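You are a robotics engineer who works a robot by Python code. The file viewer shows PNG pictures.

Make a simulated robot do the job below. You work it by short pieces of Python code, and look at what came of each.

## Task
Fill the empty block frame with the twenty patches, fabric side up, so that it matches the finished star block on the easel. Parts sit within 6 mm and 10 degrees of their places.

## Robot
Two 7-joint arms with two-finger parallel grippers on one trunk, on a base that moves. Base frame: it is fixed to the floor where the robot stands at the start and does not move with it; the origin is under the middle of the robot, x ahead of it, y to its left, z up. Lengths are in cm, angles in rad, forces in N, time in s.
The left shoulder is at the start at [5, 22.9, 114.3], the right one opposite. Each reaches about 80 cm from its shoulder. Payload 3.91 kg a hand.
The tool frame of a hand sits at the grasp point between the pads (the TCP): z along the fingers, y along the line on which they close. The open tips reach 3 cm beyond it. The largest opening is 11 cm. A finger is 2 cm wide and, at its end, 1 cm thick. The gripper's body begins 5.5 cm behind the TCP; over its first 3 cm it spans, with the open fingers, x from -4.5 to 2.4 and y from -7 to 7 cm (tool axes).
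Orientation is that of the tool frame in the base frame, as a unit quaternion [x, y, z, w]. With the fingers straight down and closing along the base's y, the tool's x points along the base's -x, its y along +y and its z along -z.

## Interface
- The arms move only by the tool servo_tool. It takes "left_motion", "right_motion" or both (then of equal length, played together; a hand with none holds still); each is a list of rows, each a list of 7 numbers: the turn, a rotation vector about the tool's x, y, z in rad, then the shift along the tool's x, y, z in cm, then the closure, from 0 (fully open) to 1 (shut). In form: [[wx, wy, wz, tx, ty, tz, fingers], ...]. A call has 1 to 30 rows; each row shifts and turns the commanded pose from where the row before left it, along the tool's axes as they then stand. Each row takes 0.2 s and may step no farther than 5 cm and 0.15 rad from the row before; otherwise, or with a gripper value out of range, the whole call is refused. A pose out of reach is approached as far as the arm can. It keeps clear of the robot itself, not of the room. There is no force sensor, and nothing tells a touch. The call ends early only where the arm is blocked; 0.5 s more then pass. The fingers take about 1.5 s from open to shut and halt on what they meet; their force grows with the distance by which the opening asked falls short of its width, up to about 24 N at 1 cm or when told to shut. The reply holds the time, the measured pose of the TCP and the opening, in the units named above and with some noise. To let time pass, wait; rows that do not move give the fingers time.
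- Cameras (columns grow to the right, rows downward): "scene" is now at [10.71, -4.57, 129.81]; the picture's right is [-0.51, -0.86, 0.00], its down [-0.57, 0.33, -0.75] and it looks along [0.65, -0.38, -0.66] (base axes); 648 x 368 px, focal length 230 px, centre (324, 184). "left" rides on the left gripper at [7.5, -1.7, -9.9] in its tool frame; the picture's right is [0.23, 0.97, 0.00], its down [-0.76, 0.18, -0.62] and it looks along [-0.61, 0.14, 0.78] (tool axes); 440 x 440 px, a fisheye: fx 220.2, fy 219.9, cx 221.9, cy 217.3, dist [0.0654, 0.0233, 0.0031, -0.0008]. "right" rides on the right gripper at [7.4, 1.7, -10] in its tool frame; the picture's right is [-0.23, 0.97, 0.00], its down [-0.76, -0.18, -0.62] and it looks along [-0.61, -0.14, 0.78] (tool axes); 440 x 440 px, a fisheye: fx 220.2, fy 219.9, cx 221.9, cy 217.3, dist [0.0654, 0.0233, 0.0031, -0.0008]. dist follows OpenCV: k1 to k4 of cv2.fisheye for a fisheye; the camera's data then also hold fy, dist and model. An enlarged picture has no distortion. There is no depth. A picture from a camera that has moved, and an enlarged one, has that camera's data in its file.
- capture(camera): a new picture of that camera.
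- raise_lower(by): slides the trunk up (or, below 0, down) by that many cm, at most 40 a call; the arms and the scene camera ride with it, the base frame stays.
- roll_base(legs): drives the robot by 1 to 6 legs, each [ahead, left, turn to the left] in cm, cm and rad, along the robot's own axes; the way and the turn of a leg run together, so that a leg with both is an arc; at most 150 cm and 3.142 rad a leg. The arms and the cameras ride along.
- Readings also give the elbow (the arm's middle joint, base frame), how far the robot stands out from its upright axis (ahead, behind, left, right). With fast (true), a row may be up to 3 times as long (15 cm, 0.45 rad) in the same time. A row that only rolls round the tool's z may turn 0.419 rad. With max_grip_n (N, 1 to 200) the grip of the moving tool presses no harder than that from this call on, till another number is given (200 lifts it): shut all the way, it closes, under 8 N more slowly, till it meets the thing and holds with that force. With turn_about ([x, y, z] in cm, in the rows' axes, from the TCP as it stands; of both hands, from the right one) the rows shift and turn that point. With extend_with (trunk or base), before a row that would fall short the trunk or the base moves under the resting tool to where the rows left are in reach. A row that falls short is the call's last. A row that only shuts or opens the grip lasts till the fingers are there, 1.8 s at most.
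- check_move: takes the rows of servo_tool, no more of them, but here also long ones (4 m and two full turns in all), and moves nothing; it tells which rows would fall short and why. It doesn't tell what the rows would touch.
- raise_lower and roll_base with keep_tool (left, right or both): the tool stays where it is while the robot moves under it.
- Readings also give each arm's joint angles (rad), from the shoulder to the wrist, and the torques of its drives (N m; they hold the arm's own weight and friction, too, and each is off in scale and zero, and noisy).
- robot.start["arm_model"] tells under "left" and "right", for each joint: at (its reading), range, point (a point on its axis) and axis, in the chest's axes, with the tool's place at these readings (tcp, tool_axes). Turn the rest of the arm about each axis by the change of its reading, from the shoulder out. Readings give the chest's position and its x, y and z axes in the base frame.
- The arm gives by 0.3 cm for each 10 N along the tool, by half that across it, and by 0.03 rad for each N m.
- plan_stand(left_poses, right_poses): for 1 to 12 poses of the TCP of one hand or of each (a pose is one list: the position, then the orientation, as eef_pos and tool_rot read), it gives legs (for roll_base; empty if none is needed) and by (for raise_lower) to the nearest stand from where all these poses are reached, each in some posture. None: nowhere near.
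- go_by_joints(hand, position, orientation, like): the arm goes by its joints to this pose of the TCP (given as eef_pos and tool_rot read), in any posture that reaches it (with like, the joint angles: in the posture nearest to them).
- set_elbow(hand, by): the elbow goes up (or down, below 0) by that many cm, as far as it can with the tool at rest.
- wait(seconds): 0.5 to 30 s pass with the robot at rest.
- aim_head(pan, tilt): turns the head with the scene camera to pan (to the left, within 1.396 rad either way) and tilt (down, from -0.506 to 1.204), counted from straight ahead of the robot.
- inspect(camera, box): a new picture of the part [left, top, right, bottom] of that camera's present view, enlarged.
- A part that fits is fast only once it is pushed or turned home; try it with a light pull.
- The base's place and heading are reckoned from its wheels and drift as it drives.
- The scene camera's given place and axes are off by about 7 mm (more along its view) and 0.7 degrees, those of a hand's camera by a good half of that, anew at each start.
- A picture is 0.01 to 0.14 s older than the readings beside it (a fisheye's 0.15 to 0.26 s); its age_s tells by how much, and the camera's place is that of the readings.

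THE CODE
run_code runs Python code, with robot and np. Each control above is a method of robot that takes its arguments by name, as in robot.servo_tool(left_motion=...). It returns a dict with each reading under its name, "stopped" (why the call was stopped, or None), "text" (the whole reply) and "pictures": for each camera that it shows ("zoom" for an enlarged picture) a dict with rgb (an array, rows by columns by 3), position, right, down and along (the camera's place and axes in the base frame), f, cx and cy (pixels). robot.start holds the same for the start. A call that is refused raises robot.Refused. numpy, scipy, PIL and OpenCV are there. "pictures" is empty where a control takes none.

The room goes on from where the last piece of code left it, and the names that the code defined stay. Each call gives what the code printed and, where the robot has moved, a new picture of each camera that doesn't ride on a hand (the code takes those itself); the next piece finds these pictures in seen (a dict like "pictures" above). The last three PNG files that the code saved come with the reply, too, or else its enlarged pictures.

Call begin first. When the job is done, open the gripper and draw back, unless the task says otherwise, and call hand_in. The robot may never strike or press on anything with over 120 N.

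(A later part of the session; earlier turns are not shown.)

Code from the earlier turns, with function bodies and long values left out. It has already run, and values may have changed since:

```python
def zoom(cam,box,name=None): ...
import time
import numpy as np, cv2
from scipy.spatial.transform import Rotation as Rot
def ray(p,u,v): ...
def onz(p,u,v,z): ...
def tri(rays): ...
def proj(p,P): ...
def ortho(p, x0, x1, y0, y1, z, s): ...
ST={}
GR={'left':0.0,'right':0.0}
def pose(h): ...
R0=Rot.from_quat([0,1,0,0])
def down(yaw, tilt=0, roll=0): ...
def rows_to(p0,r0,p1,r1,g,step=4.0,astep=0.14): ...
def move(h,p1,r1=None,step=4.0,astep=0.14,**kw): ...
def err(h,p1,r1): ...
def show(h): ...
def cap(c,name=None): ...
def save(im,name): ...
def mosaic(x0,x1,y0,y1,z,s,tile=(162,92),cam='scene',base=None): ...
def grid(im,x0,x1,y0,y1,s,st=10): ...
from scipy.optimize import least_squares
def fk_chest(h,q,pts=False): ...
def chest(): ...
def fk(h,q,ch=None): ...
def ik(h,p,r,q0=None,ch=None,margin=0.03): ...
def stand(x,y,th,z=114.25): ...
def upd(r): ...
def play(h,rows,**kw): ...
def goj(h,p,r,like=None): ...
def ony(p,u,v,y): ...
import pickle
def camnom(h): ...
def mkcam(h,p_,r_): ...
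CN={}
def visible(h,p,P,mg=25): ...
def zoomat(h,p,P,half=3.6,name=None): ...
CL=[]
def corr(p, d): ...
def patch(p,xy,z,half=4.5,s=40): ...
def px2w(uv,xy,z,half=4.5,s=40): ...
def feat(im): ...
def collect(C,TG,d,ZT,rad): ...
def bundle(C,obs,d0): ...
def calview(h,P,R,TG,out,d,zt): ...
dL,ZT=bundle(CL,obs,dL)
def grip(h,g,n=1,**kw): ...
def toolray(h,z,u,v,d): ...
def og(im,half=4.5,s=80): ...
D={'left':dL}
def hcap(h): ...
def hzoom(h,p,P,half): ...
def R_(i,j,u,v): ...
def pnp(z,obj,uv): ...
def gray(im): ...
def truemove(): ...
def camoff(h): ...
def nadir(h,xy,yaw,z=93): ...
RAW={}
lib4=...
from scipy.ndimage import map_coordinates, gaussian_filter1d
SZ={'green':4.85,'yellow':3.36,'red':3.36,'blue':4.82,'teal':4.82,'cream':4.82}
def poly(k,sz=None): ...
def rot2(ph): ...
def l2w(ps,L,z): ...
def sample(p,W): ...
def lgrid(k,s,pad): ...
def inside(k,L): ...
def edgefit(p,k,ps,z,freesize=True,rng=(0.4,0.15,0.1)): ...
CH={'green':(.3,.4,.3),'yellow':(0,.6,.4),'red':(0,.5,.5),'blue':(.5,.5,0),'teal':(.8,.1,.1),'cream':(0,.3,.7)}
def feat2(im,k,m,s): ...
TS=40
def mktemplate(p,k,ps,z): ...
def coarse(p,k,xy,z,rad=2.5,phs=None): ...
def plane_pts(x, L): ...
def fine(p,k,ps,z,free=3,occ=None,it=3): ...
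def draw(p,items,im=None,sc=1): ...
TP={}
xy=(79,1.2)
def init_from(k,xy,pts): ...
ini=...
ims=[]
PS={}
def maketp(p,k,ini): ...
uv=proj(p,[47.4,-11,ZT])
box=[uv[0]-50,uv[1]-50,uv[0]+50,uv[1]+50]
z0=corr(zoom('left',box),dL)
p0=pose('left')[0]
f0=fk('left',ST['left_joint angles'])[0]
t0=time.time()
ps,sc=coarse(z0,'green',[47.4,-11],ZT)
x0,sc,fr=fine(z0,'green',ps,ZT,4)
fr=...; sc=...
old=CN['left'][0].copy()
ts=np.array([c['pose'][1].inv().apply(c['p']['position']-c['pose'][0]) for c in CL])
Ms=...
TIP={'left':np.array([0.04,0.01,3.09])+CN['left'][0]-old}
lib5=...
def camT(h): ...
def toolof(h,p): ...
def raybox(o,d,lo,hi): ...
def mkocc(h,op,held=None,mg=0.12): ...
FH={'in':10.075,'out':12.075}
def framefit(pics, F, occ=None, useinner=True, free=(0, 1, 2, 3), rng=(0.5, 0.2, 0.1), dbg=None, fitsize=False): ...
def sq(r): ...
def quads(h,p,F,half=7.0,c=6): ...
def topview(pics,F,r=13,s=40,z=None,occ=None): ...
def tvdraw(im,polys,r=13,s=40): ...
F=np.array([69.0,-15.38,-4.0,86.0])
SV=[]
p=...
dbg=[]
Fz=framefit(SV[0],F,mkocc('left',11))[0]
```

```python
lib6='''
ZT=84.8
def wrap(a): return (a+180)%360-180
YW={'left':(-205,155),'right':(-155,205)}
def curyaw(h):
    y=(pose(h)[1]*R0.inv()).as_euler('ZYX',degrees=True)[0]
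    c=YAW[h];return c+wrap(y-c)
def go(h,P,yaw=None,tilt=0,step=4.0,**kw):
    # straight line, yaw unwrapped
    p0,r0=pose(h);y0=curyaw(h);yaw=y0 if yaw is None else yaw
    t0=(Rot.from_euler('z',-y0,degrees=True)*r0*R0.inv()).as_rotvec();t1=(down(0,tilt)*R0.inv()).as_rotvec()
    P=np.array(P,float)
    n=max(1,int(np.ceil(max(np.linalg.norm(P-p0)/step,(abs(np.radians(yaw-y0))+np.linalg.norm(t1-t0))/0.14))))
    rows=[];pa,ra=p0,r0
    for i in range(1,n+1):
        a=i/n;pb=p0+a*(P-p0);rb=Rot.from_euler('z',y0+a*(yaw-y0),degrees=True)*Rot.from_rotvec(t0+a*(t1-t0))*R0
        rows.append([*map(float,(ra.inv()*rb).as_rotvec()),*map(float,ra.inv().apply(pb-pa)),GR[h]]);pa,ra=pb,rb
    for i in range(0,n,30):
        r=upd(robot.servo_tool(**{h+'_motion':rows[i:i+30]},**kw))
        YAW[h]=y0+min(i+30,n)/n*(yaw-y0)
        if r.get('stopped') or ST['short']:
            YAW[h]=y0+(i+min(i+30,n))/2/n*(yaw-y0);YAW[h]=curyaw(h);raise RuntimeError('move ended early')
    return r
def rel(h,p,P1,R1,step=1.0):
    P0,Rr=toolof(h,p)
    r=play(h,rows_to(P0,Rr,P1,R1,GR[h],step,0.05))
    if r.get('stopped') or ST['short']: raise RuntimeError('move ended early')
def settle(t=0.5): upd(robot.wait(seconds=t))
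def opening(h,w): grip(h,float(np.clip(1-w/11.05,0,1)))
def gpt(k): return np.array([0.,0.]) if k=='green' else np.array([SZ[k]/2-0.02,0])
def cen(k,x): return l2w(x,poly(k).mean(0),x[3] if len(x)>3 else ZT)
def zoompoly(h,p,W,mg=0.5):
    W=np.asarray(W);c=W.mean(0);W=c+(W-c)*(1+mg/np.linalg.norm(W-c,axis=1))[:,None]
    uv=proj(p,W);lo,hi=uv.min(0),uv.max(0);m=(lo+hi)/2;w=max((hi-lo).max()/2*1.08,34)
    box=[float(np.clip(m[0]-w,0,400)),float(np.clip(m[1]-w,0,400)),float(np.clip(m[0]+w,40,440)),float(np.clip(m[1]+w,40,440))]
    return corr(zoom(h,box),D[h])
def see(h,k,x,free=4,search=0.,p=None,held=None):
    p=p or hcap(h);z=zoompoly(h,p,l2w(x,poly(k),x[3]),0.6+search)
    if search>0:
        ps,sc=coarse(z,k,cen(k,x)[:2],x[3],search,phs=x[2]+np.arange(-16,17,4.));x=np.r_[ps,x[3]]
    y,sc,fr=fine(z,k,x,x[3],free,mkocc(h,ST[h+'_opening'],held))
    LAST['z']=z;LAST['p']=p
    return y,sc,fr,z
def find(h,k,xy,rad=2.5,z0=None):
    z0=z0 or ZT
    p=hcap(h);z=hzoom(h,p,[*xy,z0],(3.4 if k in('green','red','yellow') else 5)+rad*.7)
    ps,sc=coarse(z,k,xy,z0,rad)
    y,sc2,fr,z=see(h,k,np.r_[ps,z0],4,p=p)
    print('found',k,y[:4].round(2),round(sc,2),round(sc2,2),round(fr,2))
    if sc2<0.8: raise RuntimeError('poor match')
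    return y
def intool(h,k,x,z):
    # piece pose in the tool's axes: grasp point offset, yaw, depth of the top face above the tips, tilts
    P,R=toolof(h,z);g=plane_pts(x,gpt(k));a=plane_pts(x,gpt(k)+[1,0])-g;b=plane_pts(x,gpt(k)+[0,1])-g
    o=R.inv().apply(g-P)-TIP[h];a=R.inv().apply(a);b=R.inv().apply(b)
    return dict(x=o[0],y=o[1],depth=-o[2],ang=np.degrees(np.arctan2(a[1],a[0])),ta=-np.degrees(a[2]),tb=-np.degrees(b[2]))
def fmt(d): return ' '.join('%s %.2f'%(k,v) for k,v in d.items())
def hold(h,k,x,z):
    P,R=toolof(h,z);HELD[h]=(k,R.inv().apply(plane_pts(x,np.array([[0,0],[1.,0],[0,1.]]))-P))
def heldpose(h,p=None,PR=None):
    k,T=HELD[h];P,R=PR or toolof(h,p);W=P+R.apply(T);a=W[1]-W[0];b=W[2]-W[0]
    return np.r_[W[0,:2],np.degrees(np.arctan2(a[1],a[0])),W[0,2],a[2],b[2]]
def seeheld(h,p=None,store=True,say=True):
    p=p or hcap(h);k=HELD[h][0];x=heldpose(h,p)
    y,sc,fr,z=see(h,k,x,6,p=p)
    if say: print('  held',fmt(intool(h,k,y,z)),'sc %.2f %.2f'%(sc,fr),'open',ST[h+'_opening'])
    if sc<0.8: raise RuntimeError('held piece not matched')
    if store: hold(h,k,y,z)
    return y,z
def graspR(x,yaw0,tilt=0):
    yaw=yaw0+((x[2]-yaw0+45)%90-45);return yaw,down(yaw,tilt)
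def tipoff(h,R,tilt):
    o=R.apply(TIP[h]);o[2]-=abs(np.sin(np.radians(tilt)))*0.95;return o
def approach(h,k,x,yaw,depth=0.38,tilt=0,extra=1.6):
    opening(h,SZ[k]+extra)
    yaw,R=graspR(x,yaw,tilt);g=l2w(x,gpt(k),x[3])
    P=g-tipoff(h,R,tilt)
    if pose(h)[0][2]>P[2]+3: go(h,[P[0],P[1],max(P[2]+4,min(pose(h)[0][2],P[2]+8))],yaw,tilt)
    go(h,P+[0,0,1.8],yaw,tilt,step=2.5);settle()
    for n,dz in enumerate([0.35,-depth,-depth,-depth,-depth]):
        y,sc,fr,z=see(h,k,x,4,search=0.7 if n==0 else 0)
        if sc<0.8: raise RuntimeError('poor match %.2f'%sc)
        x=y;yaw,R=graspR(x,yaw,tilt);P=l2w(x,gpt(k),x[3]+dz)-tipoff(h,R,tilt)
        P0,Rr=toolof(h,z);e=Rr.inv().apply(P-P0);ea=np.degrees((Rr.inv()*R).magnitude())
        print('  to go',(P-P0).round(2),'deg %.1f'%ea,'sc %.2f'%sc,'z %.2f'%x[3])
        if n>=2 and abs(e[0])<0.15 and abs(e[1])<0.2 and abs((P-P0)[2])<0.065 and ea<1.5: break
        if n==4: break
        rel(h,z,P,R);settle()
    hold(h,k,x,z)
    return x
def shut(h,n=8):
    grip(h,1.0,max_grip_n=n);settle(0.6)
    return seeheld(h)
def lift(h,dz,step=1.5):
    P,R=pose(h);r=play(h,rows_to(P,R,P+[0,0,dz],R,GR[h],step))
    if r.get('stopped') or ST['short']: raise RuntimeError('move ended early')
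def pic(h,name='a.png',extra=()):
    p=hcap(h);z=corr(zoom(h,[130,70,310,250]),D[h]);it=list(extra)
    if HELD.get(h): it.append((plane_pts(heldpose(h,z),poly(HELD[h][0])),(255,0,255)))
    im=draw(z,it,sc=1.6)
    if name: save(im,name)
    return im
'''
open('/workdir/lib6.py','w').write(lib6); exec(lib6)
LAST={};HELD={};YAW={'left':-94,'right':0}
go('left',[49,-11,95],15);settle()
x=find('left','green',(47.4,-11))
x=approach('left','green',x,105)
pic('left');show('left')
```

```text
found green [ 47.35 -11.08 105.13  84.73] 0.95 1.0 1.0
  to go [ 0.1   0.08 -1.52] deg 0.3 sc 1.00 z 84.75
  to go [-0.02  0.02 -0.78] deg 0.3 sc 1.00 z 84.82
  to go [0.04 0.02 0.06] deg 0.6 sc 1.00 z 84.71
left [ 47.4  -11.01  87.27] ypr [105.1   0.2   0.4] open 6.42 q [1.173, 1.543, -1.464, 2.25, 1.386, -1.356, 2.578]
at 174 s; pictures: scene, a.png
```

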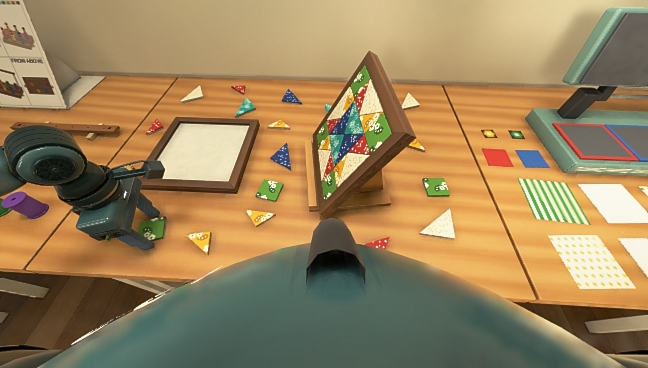

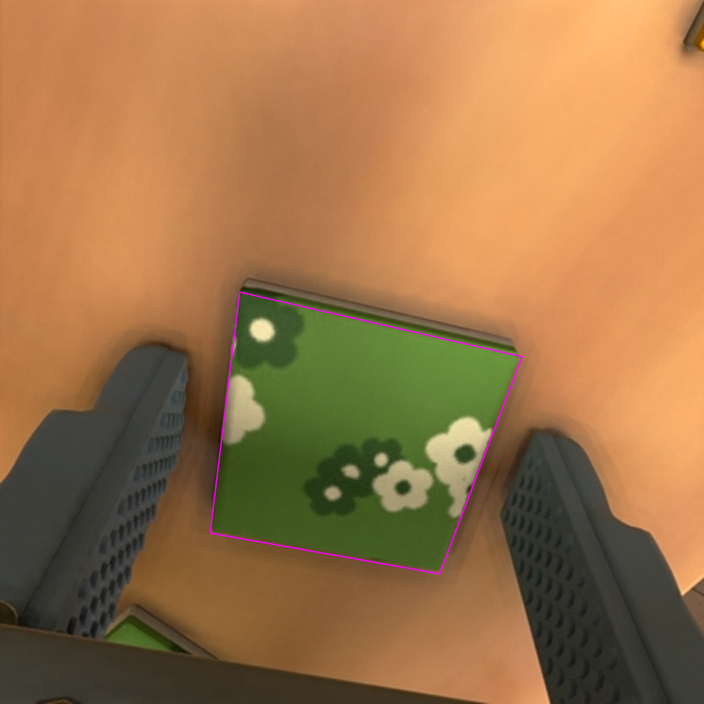

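```python
shut('left',8);a=pic('left',None)
lift('left',3);settle();seeheld('left');b=pic('left',None)
save(np.hstack([a,b]),'a.png')
```

```text
held x -0.05 y -0.02 depth 0.42 ang -179.71 ta -0.14 tb -0.40 sc 0.99 1.00 open 4.87
  held x -0.05 y -0.02 depth 0.43 ang -179.75 ta -0.07 tb -0.32 sc 0.99 1.00 open 4.87
at 178 s; pictures: scene, a.png
```

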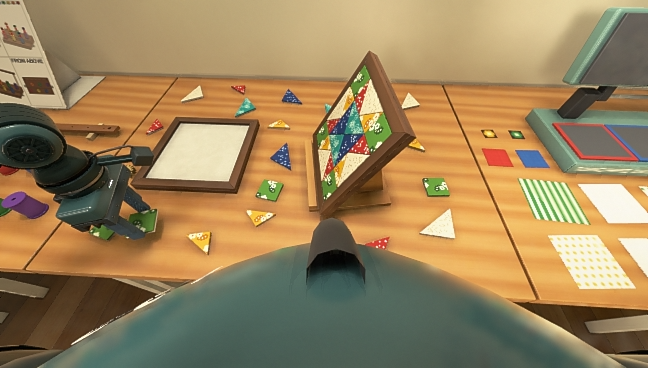

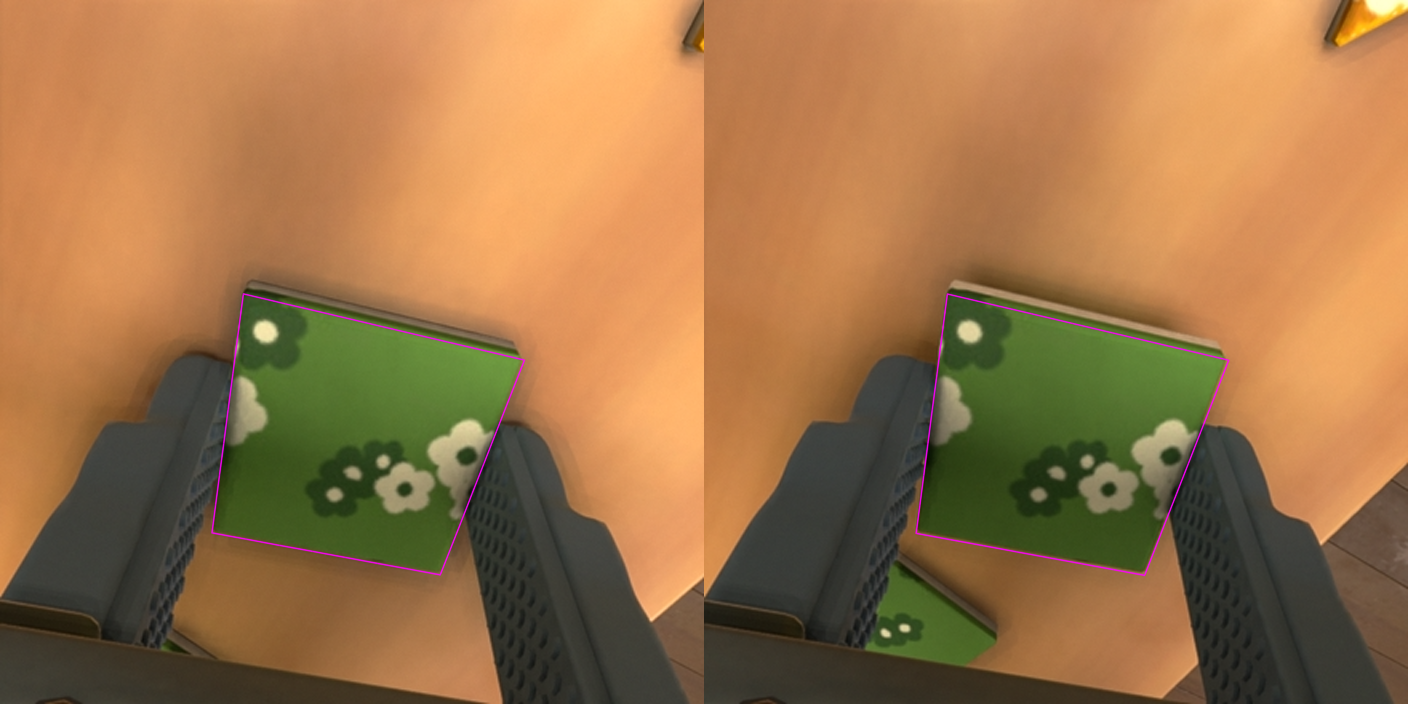

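```python
src=open('/workdir/lib5.py').read()
src=src.replace("""                for r,dz,ty,sg in eds:""","""                if useinner and cn>FH['in']+1.0: eds.append((FH['in']+ex[1]+.02,-.05,1,-1))
                for r,dz,ty,sg in eds:""")
src=src.replace("if ty==1 and callable(useinner): ok&=useinner(c)","if ty==1 and callable(useinner): ok&=useinner(c,p)")
src=src.replace("def framefit(pics,F,occ=None,","def framefit(pics,F,occ=None,zprior=None,")
src=src.replace("(G-F)*[.02,.02,.01,.05]]","(G-F)*[.02,.02,.01,.05],np.full(NZ,(G[3]-zprior[0])*0.015/zprior[1] if zprior else 0.)]")
src=src.replace("s.fun[:-4]","s.fun[:-4-NZ]").replace("FH={'in':10.075,'out':12.075}","FH={'in':10.085,'out':12.06};NZ=40")
open('/workdir/lib5.py','w').write(src);exec(src)
lib7='''
SL={}
for i,sd in enumerate('NWSE'):   # far, left, near, right
    Rr=rot2(90*i)
    SL['G'+['NW','SW','SE','NE'][i]]=('green',np.r_[Rr@[7.6,7.6],0],Rr@[-.25,-.25],np.r_[Rr@[7.5,7.5],0])
    SL['C'+sd]=('cream',np.r_[Rr@[10.02,0],180+90*i],Rr@[-.25,0],np.r_[Rr@[9.925,0],180+90*i])
    SL['R'+sd]=('red',np.r_[Rr@[7.447+.2,2.553+.12],135+90*i],Rr@[-.35,-.13],np.r_[Rr@[7.447,2.553],135+90*i])
    SL['Y'+sd]=('yellow',np.r_[Rr@[7.447+.2,-2.553-.12],-135+90*i],Rr@[-.35,.13],np.r_[Rr@[7.447,-2.553],-135+90*i])
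    SL['M'+sd]=('teal' if i%2==0 else 'blue',np.r_[Rr@[5.10,0],180+90*i],Rr@[-.15,0],np.r_[Rr@[4.925,0],180+90*i])
def f2w(F,ps): return np.r_[l2w(F,np.array(ps[:2]),0)[:2],F[2]+ps[2],F[3]]
def w2f(F,x): return np.r_[(x[:2]-F[:2])@rot2(F[2]),wrap(x[2]-F[2]),x[3]-F[3]]
def fvis(h,p,W,occ):
    uv=proj(p,W);return (uv.min(-1)>12)&(uv.max(-1)<428)&(np.hypot(uv[...,0]-222,uv[...,1]-217)<235)&~occ(p,W)&((W-p['position'])@p['along']>0.45*np.linalg.norm(W-p['position'],axis=-1))
def freeinner(c,p):
    ok=np.ones(len(c),bool)
    for s,ps in MAP.items(): ok&=inside(SL[s][0],(c-ps[:2])@rot2(ps[2]))<-1.3
    return ok
def locate(h,near=None,npieces=3,say=True):
    p=hcap(h);held=None;xh=None
    if HELD.get(h):
        xh,zh=seeheld(h,p,say=say);held=(HELD[h][0],xh)
    occ=mkocc(h,ST[h+'_opening'],held);F=FR.copy();zs=[]
    for i in range(4):
        t=np.linspace(-11,11,45);L=np.c_[np.full(45,11.),t]@rot2(90*i).T
        W=l2w(F,L,F[3]);v=fvis(h,p,l2w(F,L*12/11,F[3]),occ)|fvis(h,p,l2w(F,L*10/11,F[3]),occ)
        if v.sum()>=6:
            Wv=W[v];n=(rot2(F[2]+90*i)@[1,0]);o=np.r_[n,0]*1.5
            d=np.linalg.norm(Wv-p['position'],axis=1);c=Wv[d.argmin()];Wv=Wv[np.linalg.norm(Wv-c,axis=1)<13]
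            zs.append(zoompoly(h,p,np.r_[Wv+o,Wv-o],0.1))
    cand=[]
    for s,ps in MAP.items():
        k=SL[s][0];L=TP[k]['L'][::6,::6];L=L[inside(k,L)>.2];x=f2w(F,ps);v=fvis(h,p,l2w(x,L,F[3]),occ).mean()
        if v>0.75: cand.append((np.linalg.norm(cen(k,x)-p['position'])/v**2,s))
    got={}
    for _,s in sorted(cand)[:npieces]:
        y,sc,fr,z=see(h,SL[s][0],f2w(F,MAP[s]),4,search=0.5,p=p,held=held)
        if sc>0.9: got[s]=y
    zz=[y[3] for y in got.values()]
    zp=(np.median(zz),0.03) if len(zz)>=2 else ((zz[0]*.7+F[3]*.3,0.04) if zz else (F[3],0.08))
    dbg=[];G,e,n=framefit(zs,F,occ,zprior=zp,useinner=freeinner,dbg=dbg)
    if say:
        print('  frame',G.round(2),'e %.3f'%e,[(a,b,c,d) for a,b,c,d in dbg if c>8])
        for s,y in got.items(): print('   ',s,(w2f(G,y)-np.r_[MAP[s][:3],0]+[0,0,180,0]).round(2)%[1e9,1e9,360,1e9]*0+np.r_[w2f(G,y)[:2]-MAP[s][:2],wrap(w2f(G,y)[2]-MAP[s][2]),y[3]-G[3]].round(2))
    LAST.update(F=G,p=p,zs=zs,got=got,xh=xh)
    return p,G,xh,got
def toolfor(h,x,yaw0,tipz):
    # tool pose (upright) that puts the held piece at x, with the finger tips at height tipz
    k,T=HELD[h];R=down(yaw0);a=R.apply(T[1]-T[0]);yaw=yaw0+wrap(x[2]-np.degrees(np.arctan2(a[1],a[0])))
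    R=down(yaw);o=R.apply(T[0]);return np.r_[x[:2]-o[:2],tipz+TIP[h][2]],R,yaw
def overlay(h,G,name='a.png',slot=None):
    it=[(l2w(G,sq(FH['in']),G[3]),(0,255,255))]
    for s,ps in MAP.items(): it.append((l2w(f2w(G,ps),poly(SL[s][0]),G[3]),(0,255,0)))
    return pic(h,name,it)
'''
open('/workdir/lib7.py','w').write(lib7); exec(lib7)
MAP={};FR=np.array([68.94,-15.37,-3.95,86.0])
slot='GSW';k,tg,off,nom=SL[slot]
x=f2w(FR,tg+np.r_[off,0]);P,R,yaw=toolfor('left',x,0,FR[3]+1.5);print(P,yaw)
go('left',[P[0],P[1],92],yaw,step=3);go('left',P,yaw,step=1.5);settle()
p,G,xh,got=locate('left');print(w2f(G,xh))
overlay('left',G);save(np.hstack([z['rgb'] for z in LAST['zs']]),'b.png')
```

```text
[62.1112842  -7.4609698  90.53616817] -3.7031481708346803
  held x -0.05 y -0.02 depth 0.44 ang -179.72 ta -0.16 tb -0.34 sc 0.99 1.00 open 4.87
  frame [ 69.03 -15.44  -4.03  86.01] e 0.012 [(0, 1, 24, 0.006), (0, 3, 44, -0.0), (1, 1, 18, -0.006), (1, 2, 70, 0.001), (1, 3, 59, 0.012)]
[-7.55833256  7.46935101  0.18300676  2.09976345]
at 183 s; pictures: scene, a.png, b.png
```

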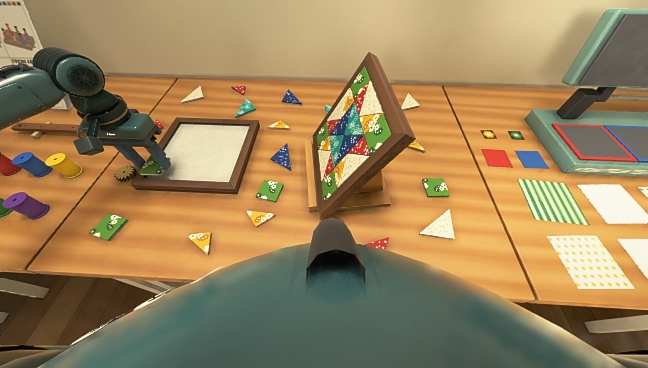

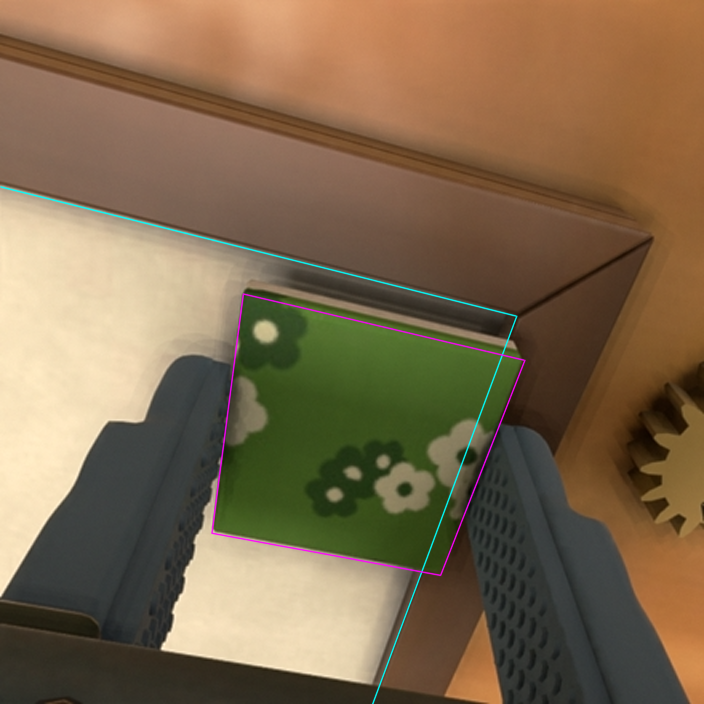

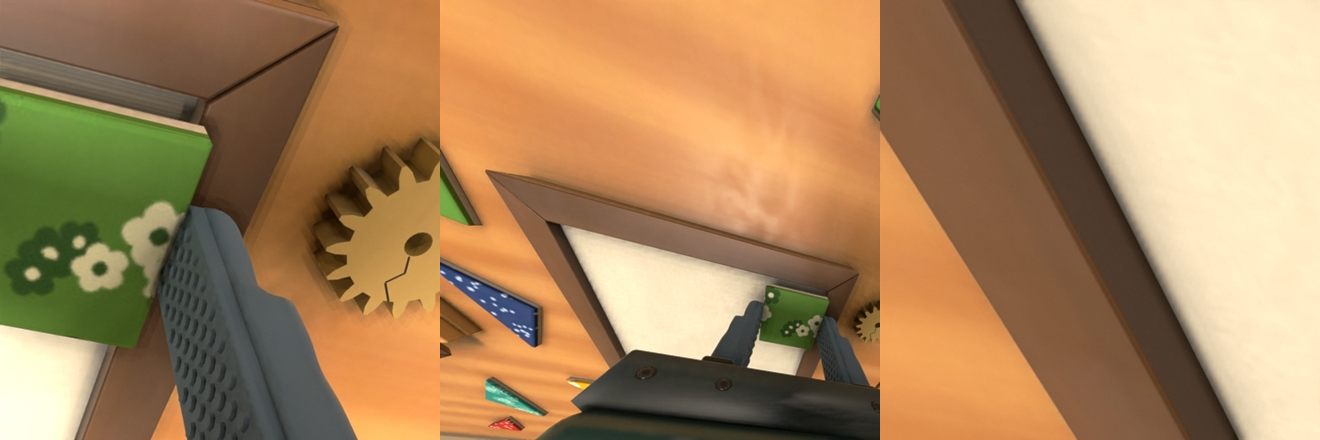

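```python
lib8='''
def stepto(h,st,ps,clear,step=0.6):
    p,G,xh,got=st
    P,R,yaw=toolfor(h,f2w(G,ps),curyaw(h),G[3]+clear);rel(h,p,P,R,step);settle()
def check(h,ps,say=False,npieces=2):
    st=locate(h,npieces=npieces,say=say);p,G,xh,got=st;l=w2f(G,xh)
    P,R=toolof(h,p);tz=(P+R.apply(TIP[h]))[2]-G[3];k=HELD[h][0]
    e=(l2w(l,poly(k).mean(0),0)-l2w(ps,poly(k).mean(0),0))[:2];ea=wrap(l[2]-ps[2])
    print('  off %s %.1f deg; tips %.2f top %.2f tilt %.1f %.1f | F %s'%(e.round(2),ea,tz,l[3],np.degrees(xh[4]),np.degrees(xh[5]),G.round(2)),{s:(w2f(G,y)[:2]-MAP[s][:2]).round(2).tolist() for s,y in got.items()})
    return st,e,ea,tz
def lower(h,slot,tg=None,off=None,tol=0.1,clear=0.12):
    k,tg0,off0,nom=SL[slot];tg=tg0 if tg is None else tg;off=off0 if off is None else off
    a=tg+np.r_[off,0];T0=HELD[h][1].copy()
    st,e,ea,tz=check(h,a,say=True,npieces=3);hi=0.8-intool(h,k,st[2],st[0])['depth']+0.3
    for n in range(4):
        stepto(h,st,a,hi);st,e,ea,tz=check(h,a)
        if abs(e).max()<tol*1.3 and abs(ea)<1.0: break
    stepto(h,st,a,clear,step=0.3);st,e,ea,tz=check(h,a)
    if abs(HELD[h][1]-T0).max()>0.12: print('piece moved in the grip',(HELD[h][1]-T0).round(2));return False
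    for n in range(3):
        stepto(h,st,tg,clear,step=0.3);st,e,ea,tz=check(h,tg)
        if abs(e).max()<tol and abs(ea)<1.0 and tz<0.25: break
    LAST['placed']=(slot,w2f(st[1],st[2]));LAST['st']=st
    return True
def release(h,extra=0.8,up=4):
    k=HELD[h][0];opening(h,ST[h+'_opening']+extra);settle(0.5);HELD[h]=None;lift(h,up)
'''
open('/workdir/lib8.py','w').write(lib8); exec(lib8)
ok=lower('left','GSW');print(ok);overlay('left',LAST['F'])
```

```text
held x -0.05 y -0.02 depth 0.43 ang -179.70 ta -0.20 tb -0.39 sc 0.99 1.00 open 4.87
  frame [ 69.03 -15.44  -4.03  86.01] e 0.012 [(0, 1, 24, 0.006), (0, 3, 44, -0.001), (1, 1, 18, -0.007), (1, 2, 70, 0.0), (1, 3, 59, 0.012)]
  off [-0.2   0.11] 0.2 deg; tips 1.66 top 2.08 tilt -0.4 -0.3 | F [ 69.03 -15.44  -4.03  86.01] {}
  off [-0.07  0.15] 0.2 deg; tips 0.65 top 1.09 tilt -0.4 -0.3 | F [ 69.04 -15.52  -4.09  85.81] {}
  off [ 0.04 -0.04] -0.3 deg; tips 0.66 top 1.09 tilt 0.1 -0.3 | F [ 69.07 -15.5   -4.12  85.99] {}
  off [ 0.06 -0.06] 0.3 deg; tips 0.21 top 0.64 tilt -0.2 -0.1 | F [ 69.05 -15.6   -4.15  85.87] {}
  off [ 0.2  -0.25] -0.4 deg; tips 0.23 top 0.66 tilt 0.0 -0.6 | F [ 69.03 -15.43  -4.03  85.95] {}
  off [ 0.18 -0.22] -0.3 deg; tips 0.24 top 0.67 tilt -0.0 -0.7 | F [ 68.92 -15.23  -4.08  86.11] {}
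  off [ 0.2 -0.2] 0.3 deg; tips 0.21 top 0.64 tilt -0.2 -0.1 | F [ 68.66 -15.21  -4.06  85.88] {}
True
at 190 s; pictures: scene, a.png
```

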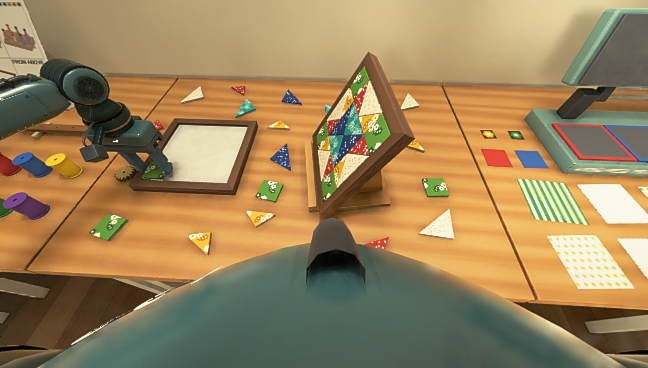

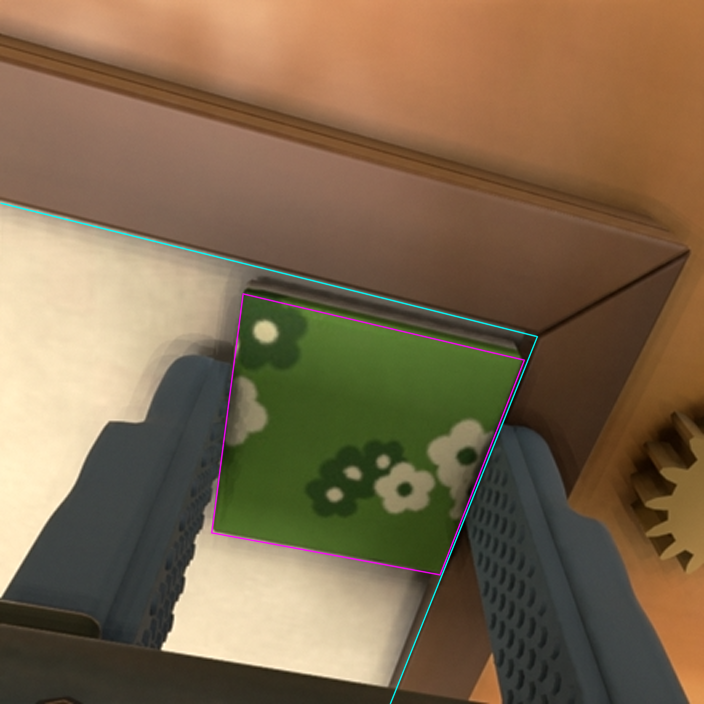

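```python
FR[:3]=[68.75,-15.22,-4.06]
st=LAST['st'];tg=SL['GSW'][1]
lift('left',0.2);settle()
st,e,ea,tz=check('left',tg)
stepto('left',st,tg,0.35,0.3)
st,e,ea,tz=check('left',tg)
z=zoom('left',[235,140,295,200],'a.png')
```

```text
off [ 0.1  -0.08] 0.4 deg; tips 0.22 top 0.64 tilt -0.2 -0.1 | F [ 68.76 -15.12  -4.04  85.94] {}
  off [-0.02  0.01] -0.2 deg; tips 0.24 top 0.68 tilt -0.4 -0.6 | F [ 68.79 -15.06  -4.06  86.03] {}
at 192 s; pictures: scene, a.png
```

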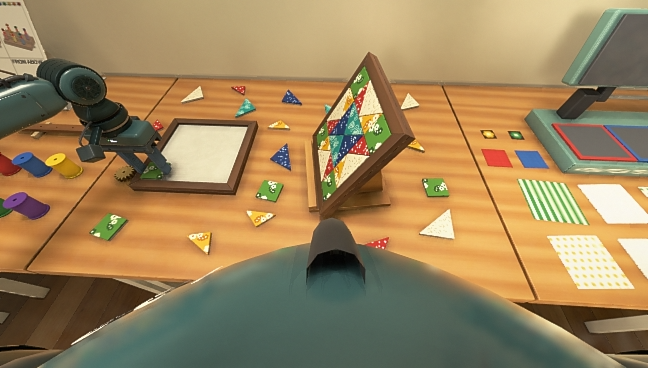

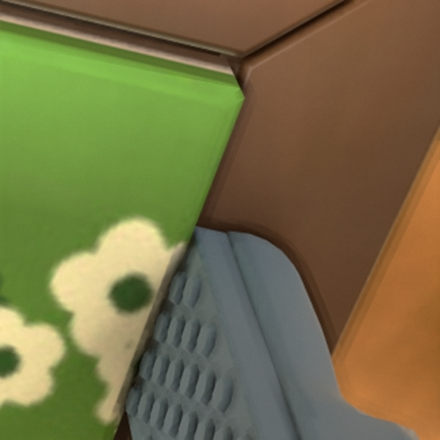

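```python
lift('left',0.1);settle()
st,e,ea,tz=check('left',tg)
MAP['GSW']=w2f(st[1],st[2])[:3]
release('left')
lib9='''
def survey(h='left',slots=None,z=100,yaw=None,name='a.png',say=True,c=None):
    global FR
    yaw=curyaw(h) if yaw is None else yaw
    o=down(yaw).apply(camoff(h));c=FR[:2]+rot2(yaw)@[-2.5,-1] if c is None else np.array(c)
    P=np.r_[c-o[:2],z]
    if pose(h)[0][2]<92: lift(h,92-pose(h)[0][2],3)
    go(h,P,yaw);settle()
    p=hcap(h);zs=quads(h,p,FR);occ=mkocc(h,ST[h+'_opening'])
    dbg=[];G,e,n=framefit(zs,FR,occ,useinner=freeinner,dbg=dbg,rng=(0.8,0.3,0.1))
    print('frame',G.round(2),'e %.3f'%e,n)
    FR=np.r_[G[:3],FR[3]]
    for s in (slots if slots is not None else list(MAP)):
        k=SL[s][0];x=f2w(G,MAP[s])
        y,sc,fr,zz=see(h,k,x,6,search=0.7,p=p)
        if sc<0.8 or fr<0.5: print('  ',s,'not seen well',round(sc,2),round(fr,2));continue
        l=w2f(G,y);nom=SL[s][3];c0=poly(k).mean(0);zc=plane_pts(y,c0)[2]-G[3]
        y3,sc,fr=fine(zz,k,np.r_[y[:3]],G[3]+DZ,3,occ);l=w2f(G,y3)
        dn=(l2w(l,c0,0)-l2w(nom,c0,0))[:2];dm=(l2w(l,c0,0)-l2w(MAP[s],c0,0))[:2]
        if say: print('   %s from nominal %s %.1f deg; moved %s; dz %.2f tilt %.1f %.1f sc %.2f vis %.2f'%(s,dn.round(2),wrap(l[2]-nom[2]),dm.round(2),zc,np.degrees(y[4]),np.degrees(y[5]),sc,fr))
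        MAP[s]=l[:3]
    im=topview(zs,G,s=36,occ=occ)
    if name: save(tvdraw(im,[(sq(FH['in']),(0,255,255))]+[(l2w(ps,poly(SL[s][0]),0)[:,:2],(255,0,255)) for s,ps in MAP.items()],s=36) if DRAW else im,name)
    LAST['sv']=(zs,G)
'''
open('/workdir/lib9.py','w').write(lib9); exec(lib9);DZ=0.0;DRAW=True
survey()
```

```text
off [-0.02  0.01] -0.2 deg; tips 0.26 top 0.69 tilt -0.5 -0.7 | F [ 68.79 -15.05  -4.03  86.03] {}
frame [ 68.72 -14.83  -3.95  85.95] e 0.001 409
   GSW from nominal [-0.07  0.06] -0.5 deg; moved [ 0.05 -0.05]; dz 0.16 tilt 0.1 0.3 sc 0.99 vis 1.00
at 197 s; pictures: scene, a.png
```

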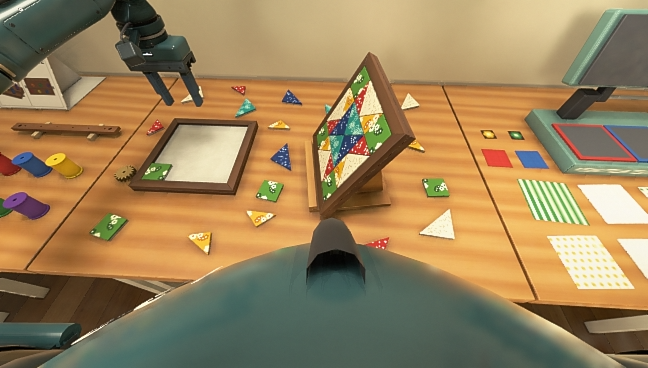

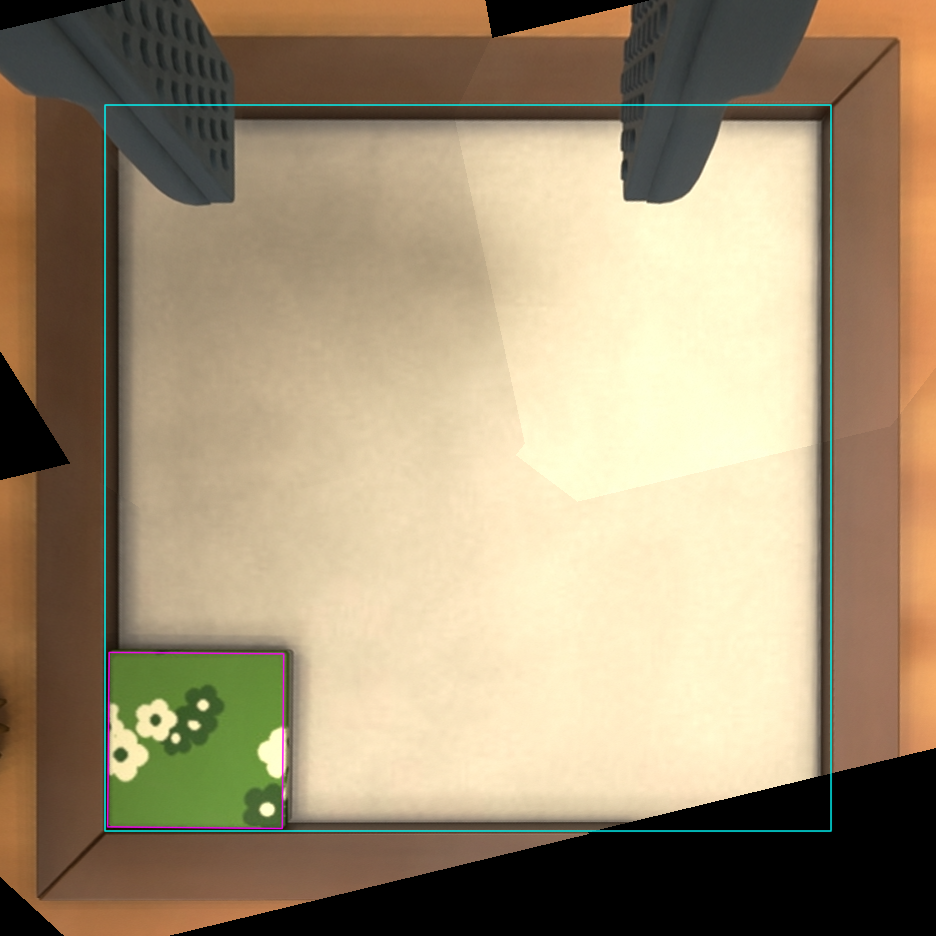

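```python
opening('left',11.05)
def avgpose(h,p):
    # mean of the three independent position readings (tool reading, camera reading)
    return (pose(h)[0]+toolof(h,p)[0])/2
res={}
prof=[]
for rep in range(2):
  for i in (1,3,0,2):
    if i==0: yaw=176-360 if False else -94
    yaw=-4 if i in(1,3) else -94
    c=l2w(FR,rot2(90*i)@[9.0+rep*0.4,0],0)[:2]
    p=nadir('left',c,yaw,92+rep)
    W=l2w(FR,np.array([[9,-2],[13,-2],[13,2],[9,2]])@rot2(90*i).T,86.1)
    z=zoompoly('left',p,W,0.3);z['position']=z['position']+avgpose('left',p)-toolof('left',p)[0]
    ts=np.arange(9.3,12.8,0.01);L=np.stack(np.meshgrid(ts,np.linspace(-1,1,21),indexing='ij'),-1)@rot2(90*i).T
    out=[]
    for zz,lo,hi,sg in((85.3,9.5,10.6,-1),(86.1,11.4,12.6,1)):
        im,m=sample(z,l2w(FR,L,zz));g=sg*gaussian_filter1d(im.astype(float)[...,:2].mean((1,2)),2,order=1);g[(ts<lo)|(ts>hi)]=0;out.append(ts[g.argmax()])
    res.setdefault(i,[]).append(out);print(i,np.round(out,2))
print('half sizes',[(np.mean(res[a],0)+np.mean(res[b],0))/2 for a,b in((1,3),(0,2))])
save(z['rgb'],'a.png')
```

```text
1 [ 9.97 12.09]
3 [10.32 12.16]
0 [10.03 11.97]
2 [10.1  11.94]
1 [ 9.97 12.1 ]
3 [10.05 12.1 ]
0 [10.04 12.16]
2 [10.12 11.98]
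half sizes [array([10.0775, 12.1125]), array([10.0725, 12.0125])]
at 218 s; pictures: scene, a.png
```

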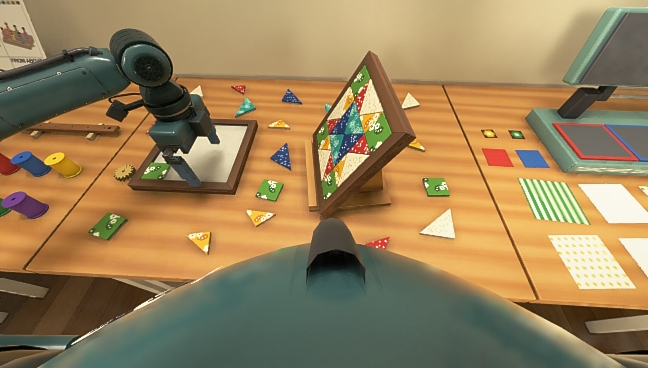

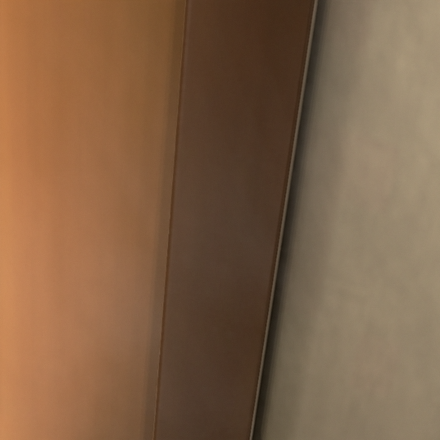

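```python
zz=[]
for P,yaw in[([63,-8.5,91],-94),([62,-7,90.5],-49),([64,-7,91],-4),([62,-10,91.5],41)]:
    go('left',P,yaw);settle()
    y,sc,fr,z=see('left','green',f2w(FR,MAP['GSW']),4,search=0.6);dzz=avgpose('left',z)[2]-toolof('left',z)[0][2]
    st=locate('left',npieces=0,say=False)
    print(y[:4].round(2),round(y[3]+dzz,2),'frame z',st[1].round(2),'sc',round(sc,2),round(fr,2))
go('left',[50,-3,93],-20);settle()
x=find('left','green',(48.3,-2.3))
opening('left',4.0);yaw,R=graspR(x,-20)
go('left',[x[0],x[1],89],yaw);settle()
y,sc,fr,z=see('left','green',x,4,search=0.6);rel('left',z,l2w(y,[0,0],y[3]+0.4)-R.apply(TIP['left']),R);settle()
for i in range(7):
    y,sc,fr,z=see('left','green',y,4);print(fmt(intool('left','green',y,z)),round(sc,2),ST['left_eef_pos'][2],ST['left_joint torques'])
    lift('left',-0.1);settle()
lift('left',3)
```

```text
[61.65 -6.99 -4.55 86.09] 86.04 frame z [ 68.66 -15.08  -3.99  86.05] sc 1.0 1.0
[61.48 -6.83 -4.59 85.99] 86.08 frame z [ 68.42 -15.05  -5.38  86.  ] sc 1.0 1.0
[61.64 -7.04 -4.62 86.05] 86.08 frame z [ 68.69 -15.1   -4.06  85.87] sc 1.0 1.0
[61.79 -7.14 -4.6  86.13] 86.14 frame z [ 68.8  -15.07  -4.02  85.9 ] sc 1.0 1.0
found green [ 48.36  -1.71 250.81  84.59] 0.96 1.0 1.0
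x 0.14 y -0.15 depth -0.35 ang -90.07 ta 0.11 tb -0.05 0.99 88.01 [4.68, 2.64, 4.58, 0.86, 0.05, 0.06, -0.11]
x 0.14 y -0.15 depth -0.32 ang -90.05 ta 0.11 tb -0.04 0.99 87.98 [4.32, 2.19, 4.28, 0.73, -0.04, 0.12, -0.07]
x 0.14 y -0.15 depth -0.24 ang -90.06 ta 0.01 tb -0.01 0.99 87.97 [4.16, 2.27, 4.23, 0.8, -0.04, 0.12, -0.07]
x 0.09 y -0.12 depth -0.06 ang -90.08 ta -0.01 tb -0.04 0.99 87.73 [3.89, 2.61, 4.07, 0.73, -0.01, 0.08, -0.08]
x 0.10 y -0.13 depth -0.05 ang -90.07 ta -0.05 tb 0.05 0.99 87.73 [3.96, 1.9, 3.97, 0.41, -0.2, 0.29, -0.06]
x 0.10 y -0.11 depth -0.05 ang -90.07 ta 0.02 tb -0.01 0.99 87.73 [3.21, 1.71, 3.34, 1.14, 0.26, 0.31, -0.05]
x 0.09 y -0.11 depth -0.07 ang -90.03 ta 0.03 tb 0.13 0.99 87.72 [3.39, 1.41, 3.37, 0.38, -0.32, 0.49, -0.04]
at 245 s; pictures: scene, 579_zoom.png, 583_zoom.png, 587_zoom.png
```

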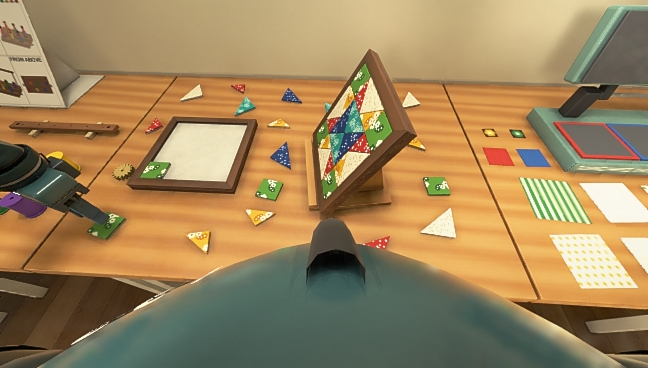

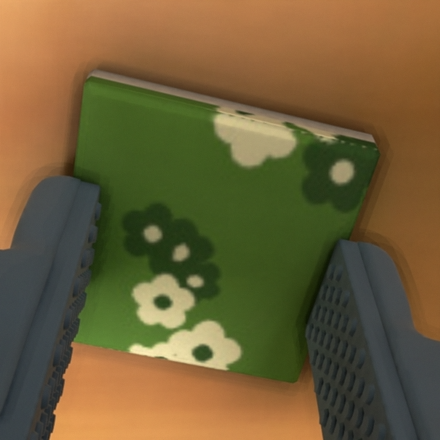

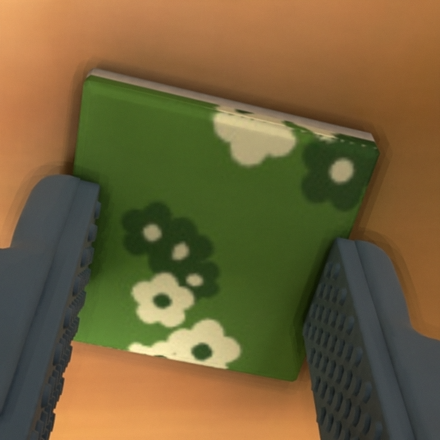

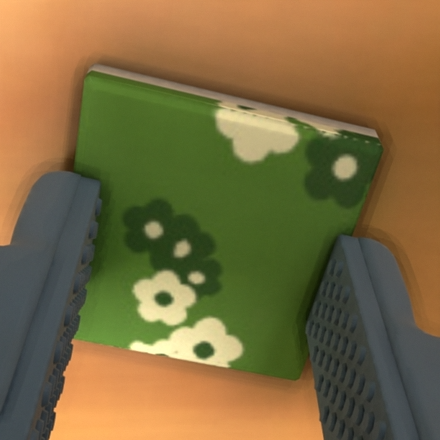

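```python
TIP['left'][2]+=0.06
src=open('/workdir/lib5.py').read()
src=src.replace("(FH['out']+ex[0]-.04,-.04,0,1)","(FH['out']+ex[0]-.04,-.2,0,1)").replace("(FH['in']+ex[1],-.8,1,-1)","(FH['in']+ex[1],-.96,1,-1)").replace("(FH['in']+ex[1]+.02,-.05,1,-1)","(FH['in']+ex[1],-.17,1,-1)")
src=src.replace("def framefit(pics,F,occ=None,zprior=None,","def framefit(pics,F,occ=None,extra=None,")
src=src.replace("(G-F)*[.02,.02,.01,.05],np.full(NZ,(G[3]-zprior[0])*0.015/zprior[1] if zprior else 0.)]","(G-F)*[.02,.02,.01,.05],np.tile(extra(G)*0.015,30) if extra else []]")
src=src.replace("s.fun[:-4-NZ]","s.fun[:len(ob)]")
src=src.replace("        if len(ob)<15: return F,9,0\n","        if len(ob)<15:\n            if extra is None: return F,9,0\n            return least_squares(extra,F,loss='soft_l1').x,9,0\n")
src=src.replace("    for rg in rng:\n        ob=[]","    if extra is not None: F=least_squares(extra,F,loss='soft_l1').x\n    for rg in rng:\n        ob=[]")
open('/workdir/lib5.py','w').write(src);exec(src)
src=open('/workdir/lib7.py').read()
a=src.index("    zz=[y[3] for y in got.values()]");b=src.index("    LAST.update(F=G")
src=src[:a]+'''    def extra(G):
        r=[(G-F)/[.15,.15,.25,.09]]
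        for s,y in got.items():
            c0=poly(SL[s][0]).mean(0);l=w2f(G,y)
            r.append(np.r_[(l2w(l,c0,0)-l2w(MAP[s],c0,0))[:2]/.04,wrap(l[2]-MAP[s][2])/.4,l[3]/.05])
        return np.concatenate(r)
    dbg=[];G,e,n=framefit(zs,F,occ,extra=extra,useinner=freeinner,dbg=dbg,rng=(0.35,0.2,0.1))
    if say:
        print('  frame',G.round(2),'e %.3f'%e,[(a,b,c,d) for a,b,c,d in dbg if c>8])
        for s,y in got.items(): print('   ',s,np.r_[w2f(G,y)[:2]-MAP[s][:2],wrap(w2f(G,y)[2]-MAP[s][2]),y[3]-G[3]].round(2))
'''+src[b:]
src=src.replace("Rr@[7.6,7.6]","Rr@[7.58,7.58]").replace("Rr@[10.02,0]","Rr@[10.0,0]").replace("7.447+.2,2.553+.12","7.447+.17,2.553+.1").replace("7.447+.2,-2.553-.12","7.447+.17,-2.553-.1").replace("Rr@[5.10,0]","Rr@[5.07,0]")
open('/workdir/lib7.py','w').write(src);exec(src)
lib8=open('/workdir/lib8.py').read()
a=lib8.index("def lower(");b=lib8.index("def release(")
lib8=lib8[:a]+'''def lower(h,slot,tg=None,off=None,tol=0.09,clear=0.15):
    k,tg0,off0,nom=SL[slot];tg=tg0 if tg is None else tg;off=off0 if off is None else np.array(off)
    a=tg+np.r_[off,0]
    st,e,ea,tz=check(h,a,say=True,npieces=3);hi=0.85-intool(h,k,st[2],st[0])['depth']+0.3;T0=HELD[h][1].copy()
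    for n in range(5):
        stepto(h,st,a,hi);st,e,ea,tz=check(h,a)
        if abs(e).max()<tol*1.3 and abs(ea)<0.9: break
    else: print('did not line up');return False
    stepto(h,st,a,clear+.03,step=0.3);st,e,ea,tz=check(h,a)
    if abs(HELD[h][1]-T0).max()>0.12: print('piece moved in the grip',(HELD[h][1]-T0).round(2));return False
    for n in range(3):
        stepto(h,st,tg,clear if (tz<0.08 or tz>clear+0.09) else tz,step=0.3);st,e,ea,tz=check(h,tg)
        if abs(e).max()<tol and abs(ea)<0.9 and 0.03<tz<clear+0.15: break
    LAST['placed']=(slot,w2f(st[1],st[2]));LAST['st']=st
    return abs(e).max()<0.2 and abs(ea)<1.5 and tz<clear+0.2
def above(h,slot,yaw0,zc=92):
    k,tg,off,nom=SL[slot]
    P,R,yaw=toolfor(h,f2w(FR,tg+np.r_[off,0]),yaw0,FR[3]+1.6)
    if pose(h)[0][2]<zc-.5: lift(h,zc-pose(h)[0][2],2)
    go(h,[P[0],P[1],zc],yaw,step=3);go(h,P,yaw,step=1.5);settle()
def finish(h='left',**kw):
    slot,l=LAST['placed'];MAP[slot]=l[:3];release(h);survey(h,**kw)
    pickle.dump(dict(MAP=MAP,FR=FR,TP=TP,D=D,CN=CN,TIP=TIP),open('/workdir/state.pkl','wb'))
def pick(h,k,x,yaw,depth=0.35,tilt=0,n=8):
    x=approach(h,k,x,yaw,depth,tilt);y,z=shut(h,n);d=intool(h,k,y,z)
    if ST[h+'_opening']<SZ[k]-0.6: raise RuntimeError('grip too narrow')
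    lift(h,2,1.0);settle();y,z=seeheld(h);d2=intool(h,k,y,z)
    if abs(d2['depth']-d['depth'])>0.1 or abs(d2['ta']-d['ta'])>2 or abs(d2['tb']-d['tb'])>2: raise RuntimeError('piece moved in the grip')
'''+lib8[b:]
open('/workdir/lib8.py','w').write(lib8);exec(lib8)
FR=np.array([68.72,-15.03,-4.0,86.1])
opening('left',6.5);go('left',[48.4,-1.7,93],-109);settle()
x=find('left','green',(48.4,-1.7))
pick('left','green',x,-109)
above('left','GNW',-4);show('left')
ok=lower('left','GNW');print(ok);overlay('left',LAST['F'])
```

```text
found green [ 48.19  -1.78 250.9   84.78] 0.96 1.0 1.0
  to go [ 0.18  0.31 -1.42] deg 0.4 sc 0.99 z 84.77
  to go [-0.09  0.11 -0.69] deg 0.2 sc 0.99 z 84.77
  to go [ 0.03  0.07 -0.14] deg 0.3 sc 0.99 z 84.67
  to go [ 0.05 -0.16  0.12] deg 0.4 sc 0.99 z 84.78
  to go [-0.05 -0.02 -0.1 ] deg 0.3 sc 0.99 z 84.68
  held x -0.01 y -0.02 depth 0.28 ang -179.93 ta -0.60 tb 0.46 sc 0.99 0.99 open 4.85
  held x -0.02 y -0.02 depth 0.26 ang -179.95 ta -0.54 tb 0.46 sc 0.99 0.99 open 4.85
left [76.61 -7.96 90.9 ] ypr [-3.8  0.2  0.1] open 4.85 q [1.34, 0.679, -1.215, 0.833, 1.297, -1.607, 0.072]
  held x -0.01 y -0.02 depth 0.26 ang -179.94 ta -0.52 tb 0.50 sc 0.99 0.99 open 4.85
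  frame [ 68.67 -15.    -4.11  86.11] e 0.001 [(0, 0, 51, -0.0), (0, 1, 38, 0.011), (1, 0, 38, -0.0), (1, 1, 33, -0.014)]
  off [-0.07  0.08] 0.3 deg; tips 1.60 top 1.86 tilt -0.8 0.6 | F [ 68.67 -15.    -4.11  86.11] {}
  off [-0.03 -0.01] -0.2 deg; tips 0.85 top 1.10 tilt -0.3 0.5 | F [ 68.7  -15.05  -4.14  86.02] {}
  off [-0.02 -0.04] 0.1 deg; tips 0.28 top 0.53 tilt -0.7 0.2 | F [ 68.7  -15.09  -4.    86.16] {}
  off [-0.   -0.02] -0.0 deg; tips 0.05 top 0.31 tilt -0.9 0.1 | F [ 68.71 -15.08  -4.17  86.03] {}
True
at 268 s; pictures: scene, a.png
```

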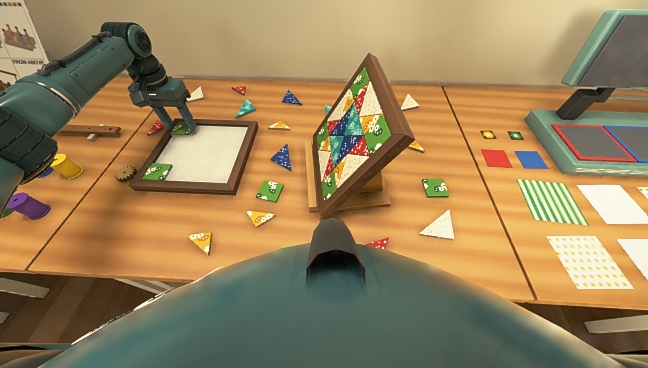

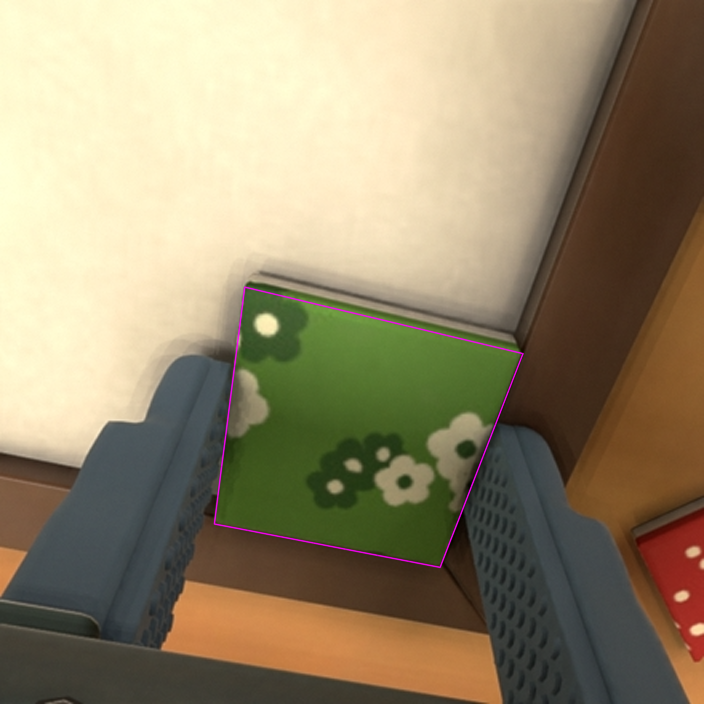

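```python
finish()
src=open('/workdir/lib6.py').read()
src=src.replace("abs((P-P0)[2])<0.065 and","-0.05<(P-P0)[2]<0.12 and").replace("enumerate([0.35,-depth,-depth,-depth,-depth])","enumerate([0.35]+[-depth]*7)").replace("if n==4: break","if n==7: break")
src=src.replace("        rel(h,z,P,R);settle()\n    hold","        if n>=2 and -0.05<(P-P0)[2]<0.12: P[2]=P0[2]\n        elif n>=2: P[2]=P0[2]+0.7*(P-P0)[2]\n        rel(h,z,P,R);settle()\n    hold")
open('/workdir/lib6.py','w').write(src);exec(src)
go('left',[58,-33,94],-15);settle()
x=find('left','green',(56.3,-34.3))
```

```text
frame [ 68.79 -14.93  -4.04  86.17] e 0.001 383
   GSW from nominal [-0.04  0.  ] -0.5 deg; moved [ 0.02 -0.06]; dz 0.02 tilt -0.1 0.3 sc 1.00 vis 1.00
   GNW from nominal [0.04 0.05] -0.1 deg; moved [-0.04 -0.01]; dz 0.04 tilt -0.3 0.4 sc 0.99 vis 0.63
found green [ 56.86 -33.99 253.73  84.62] 0.92 1.0 1.0
at 274 s; pictures: scene, a.png
```

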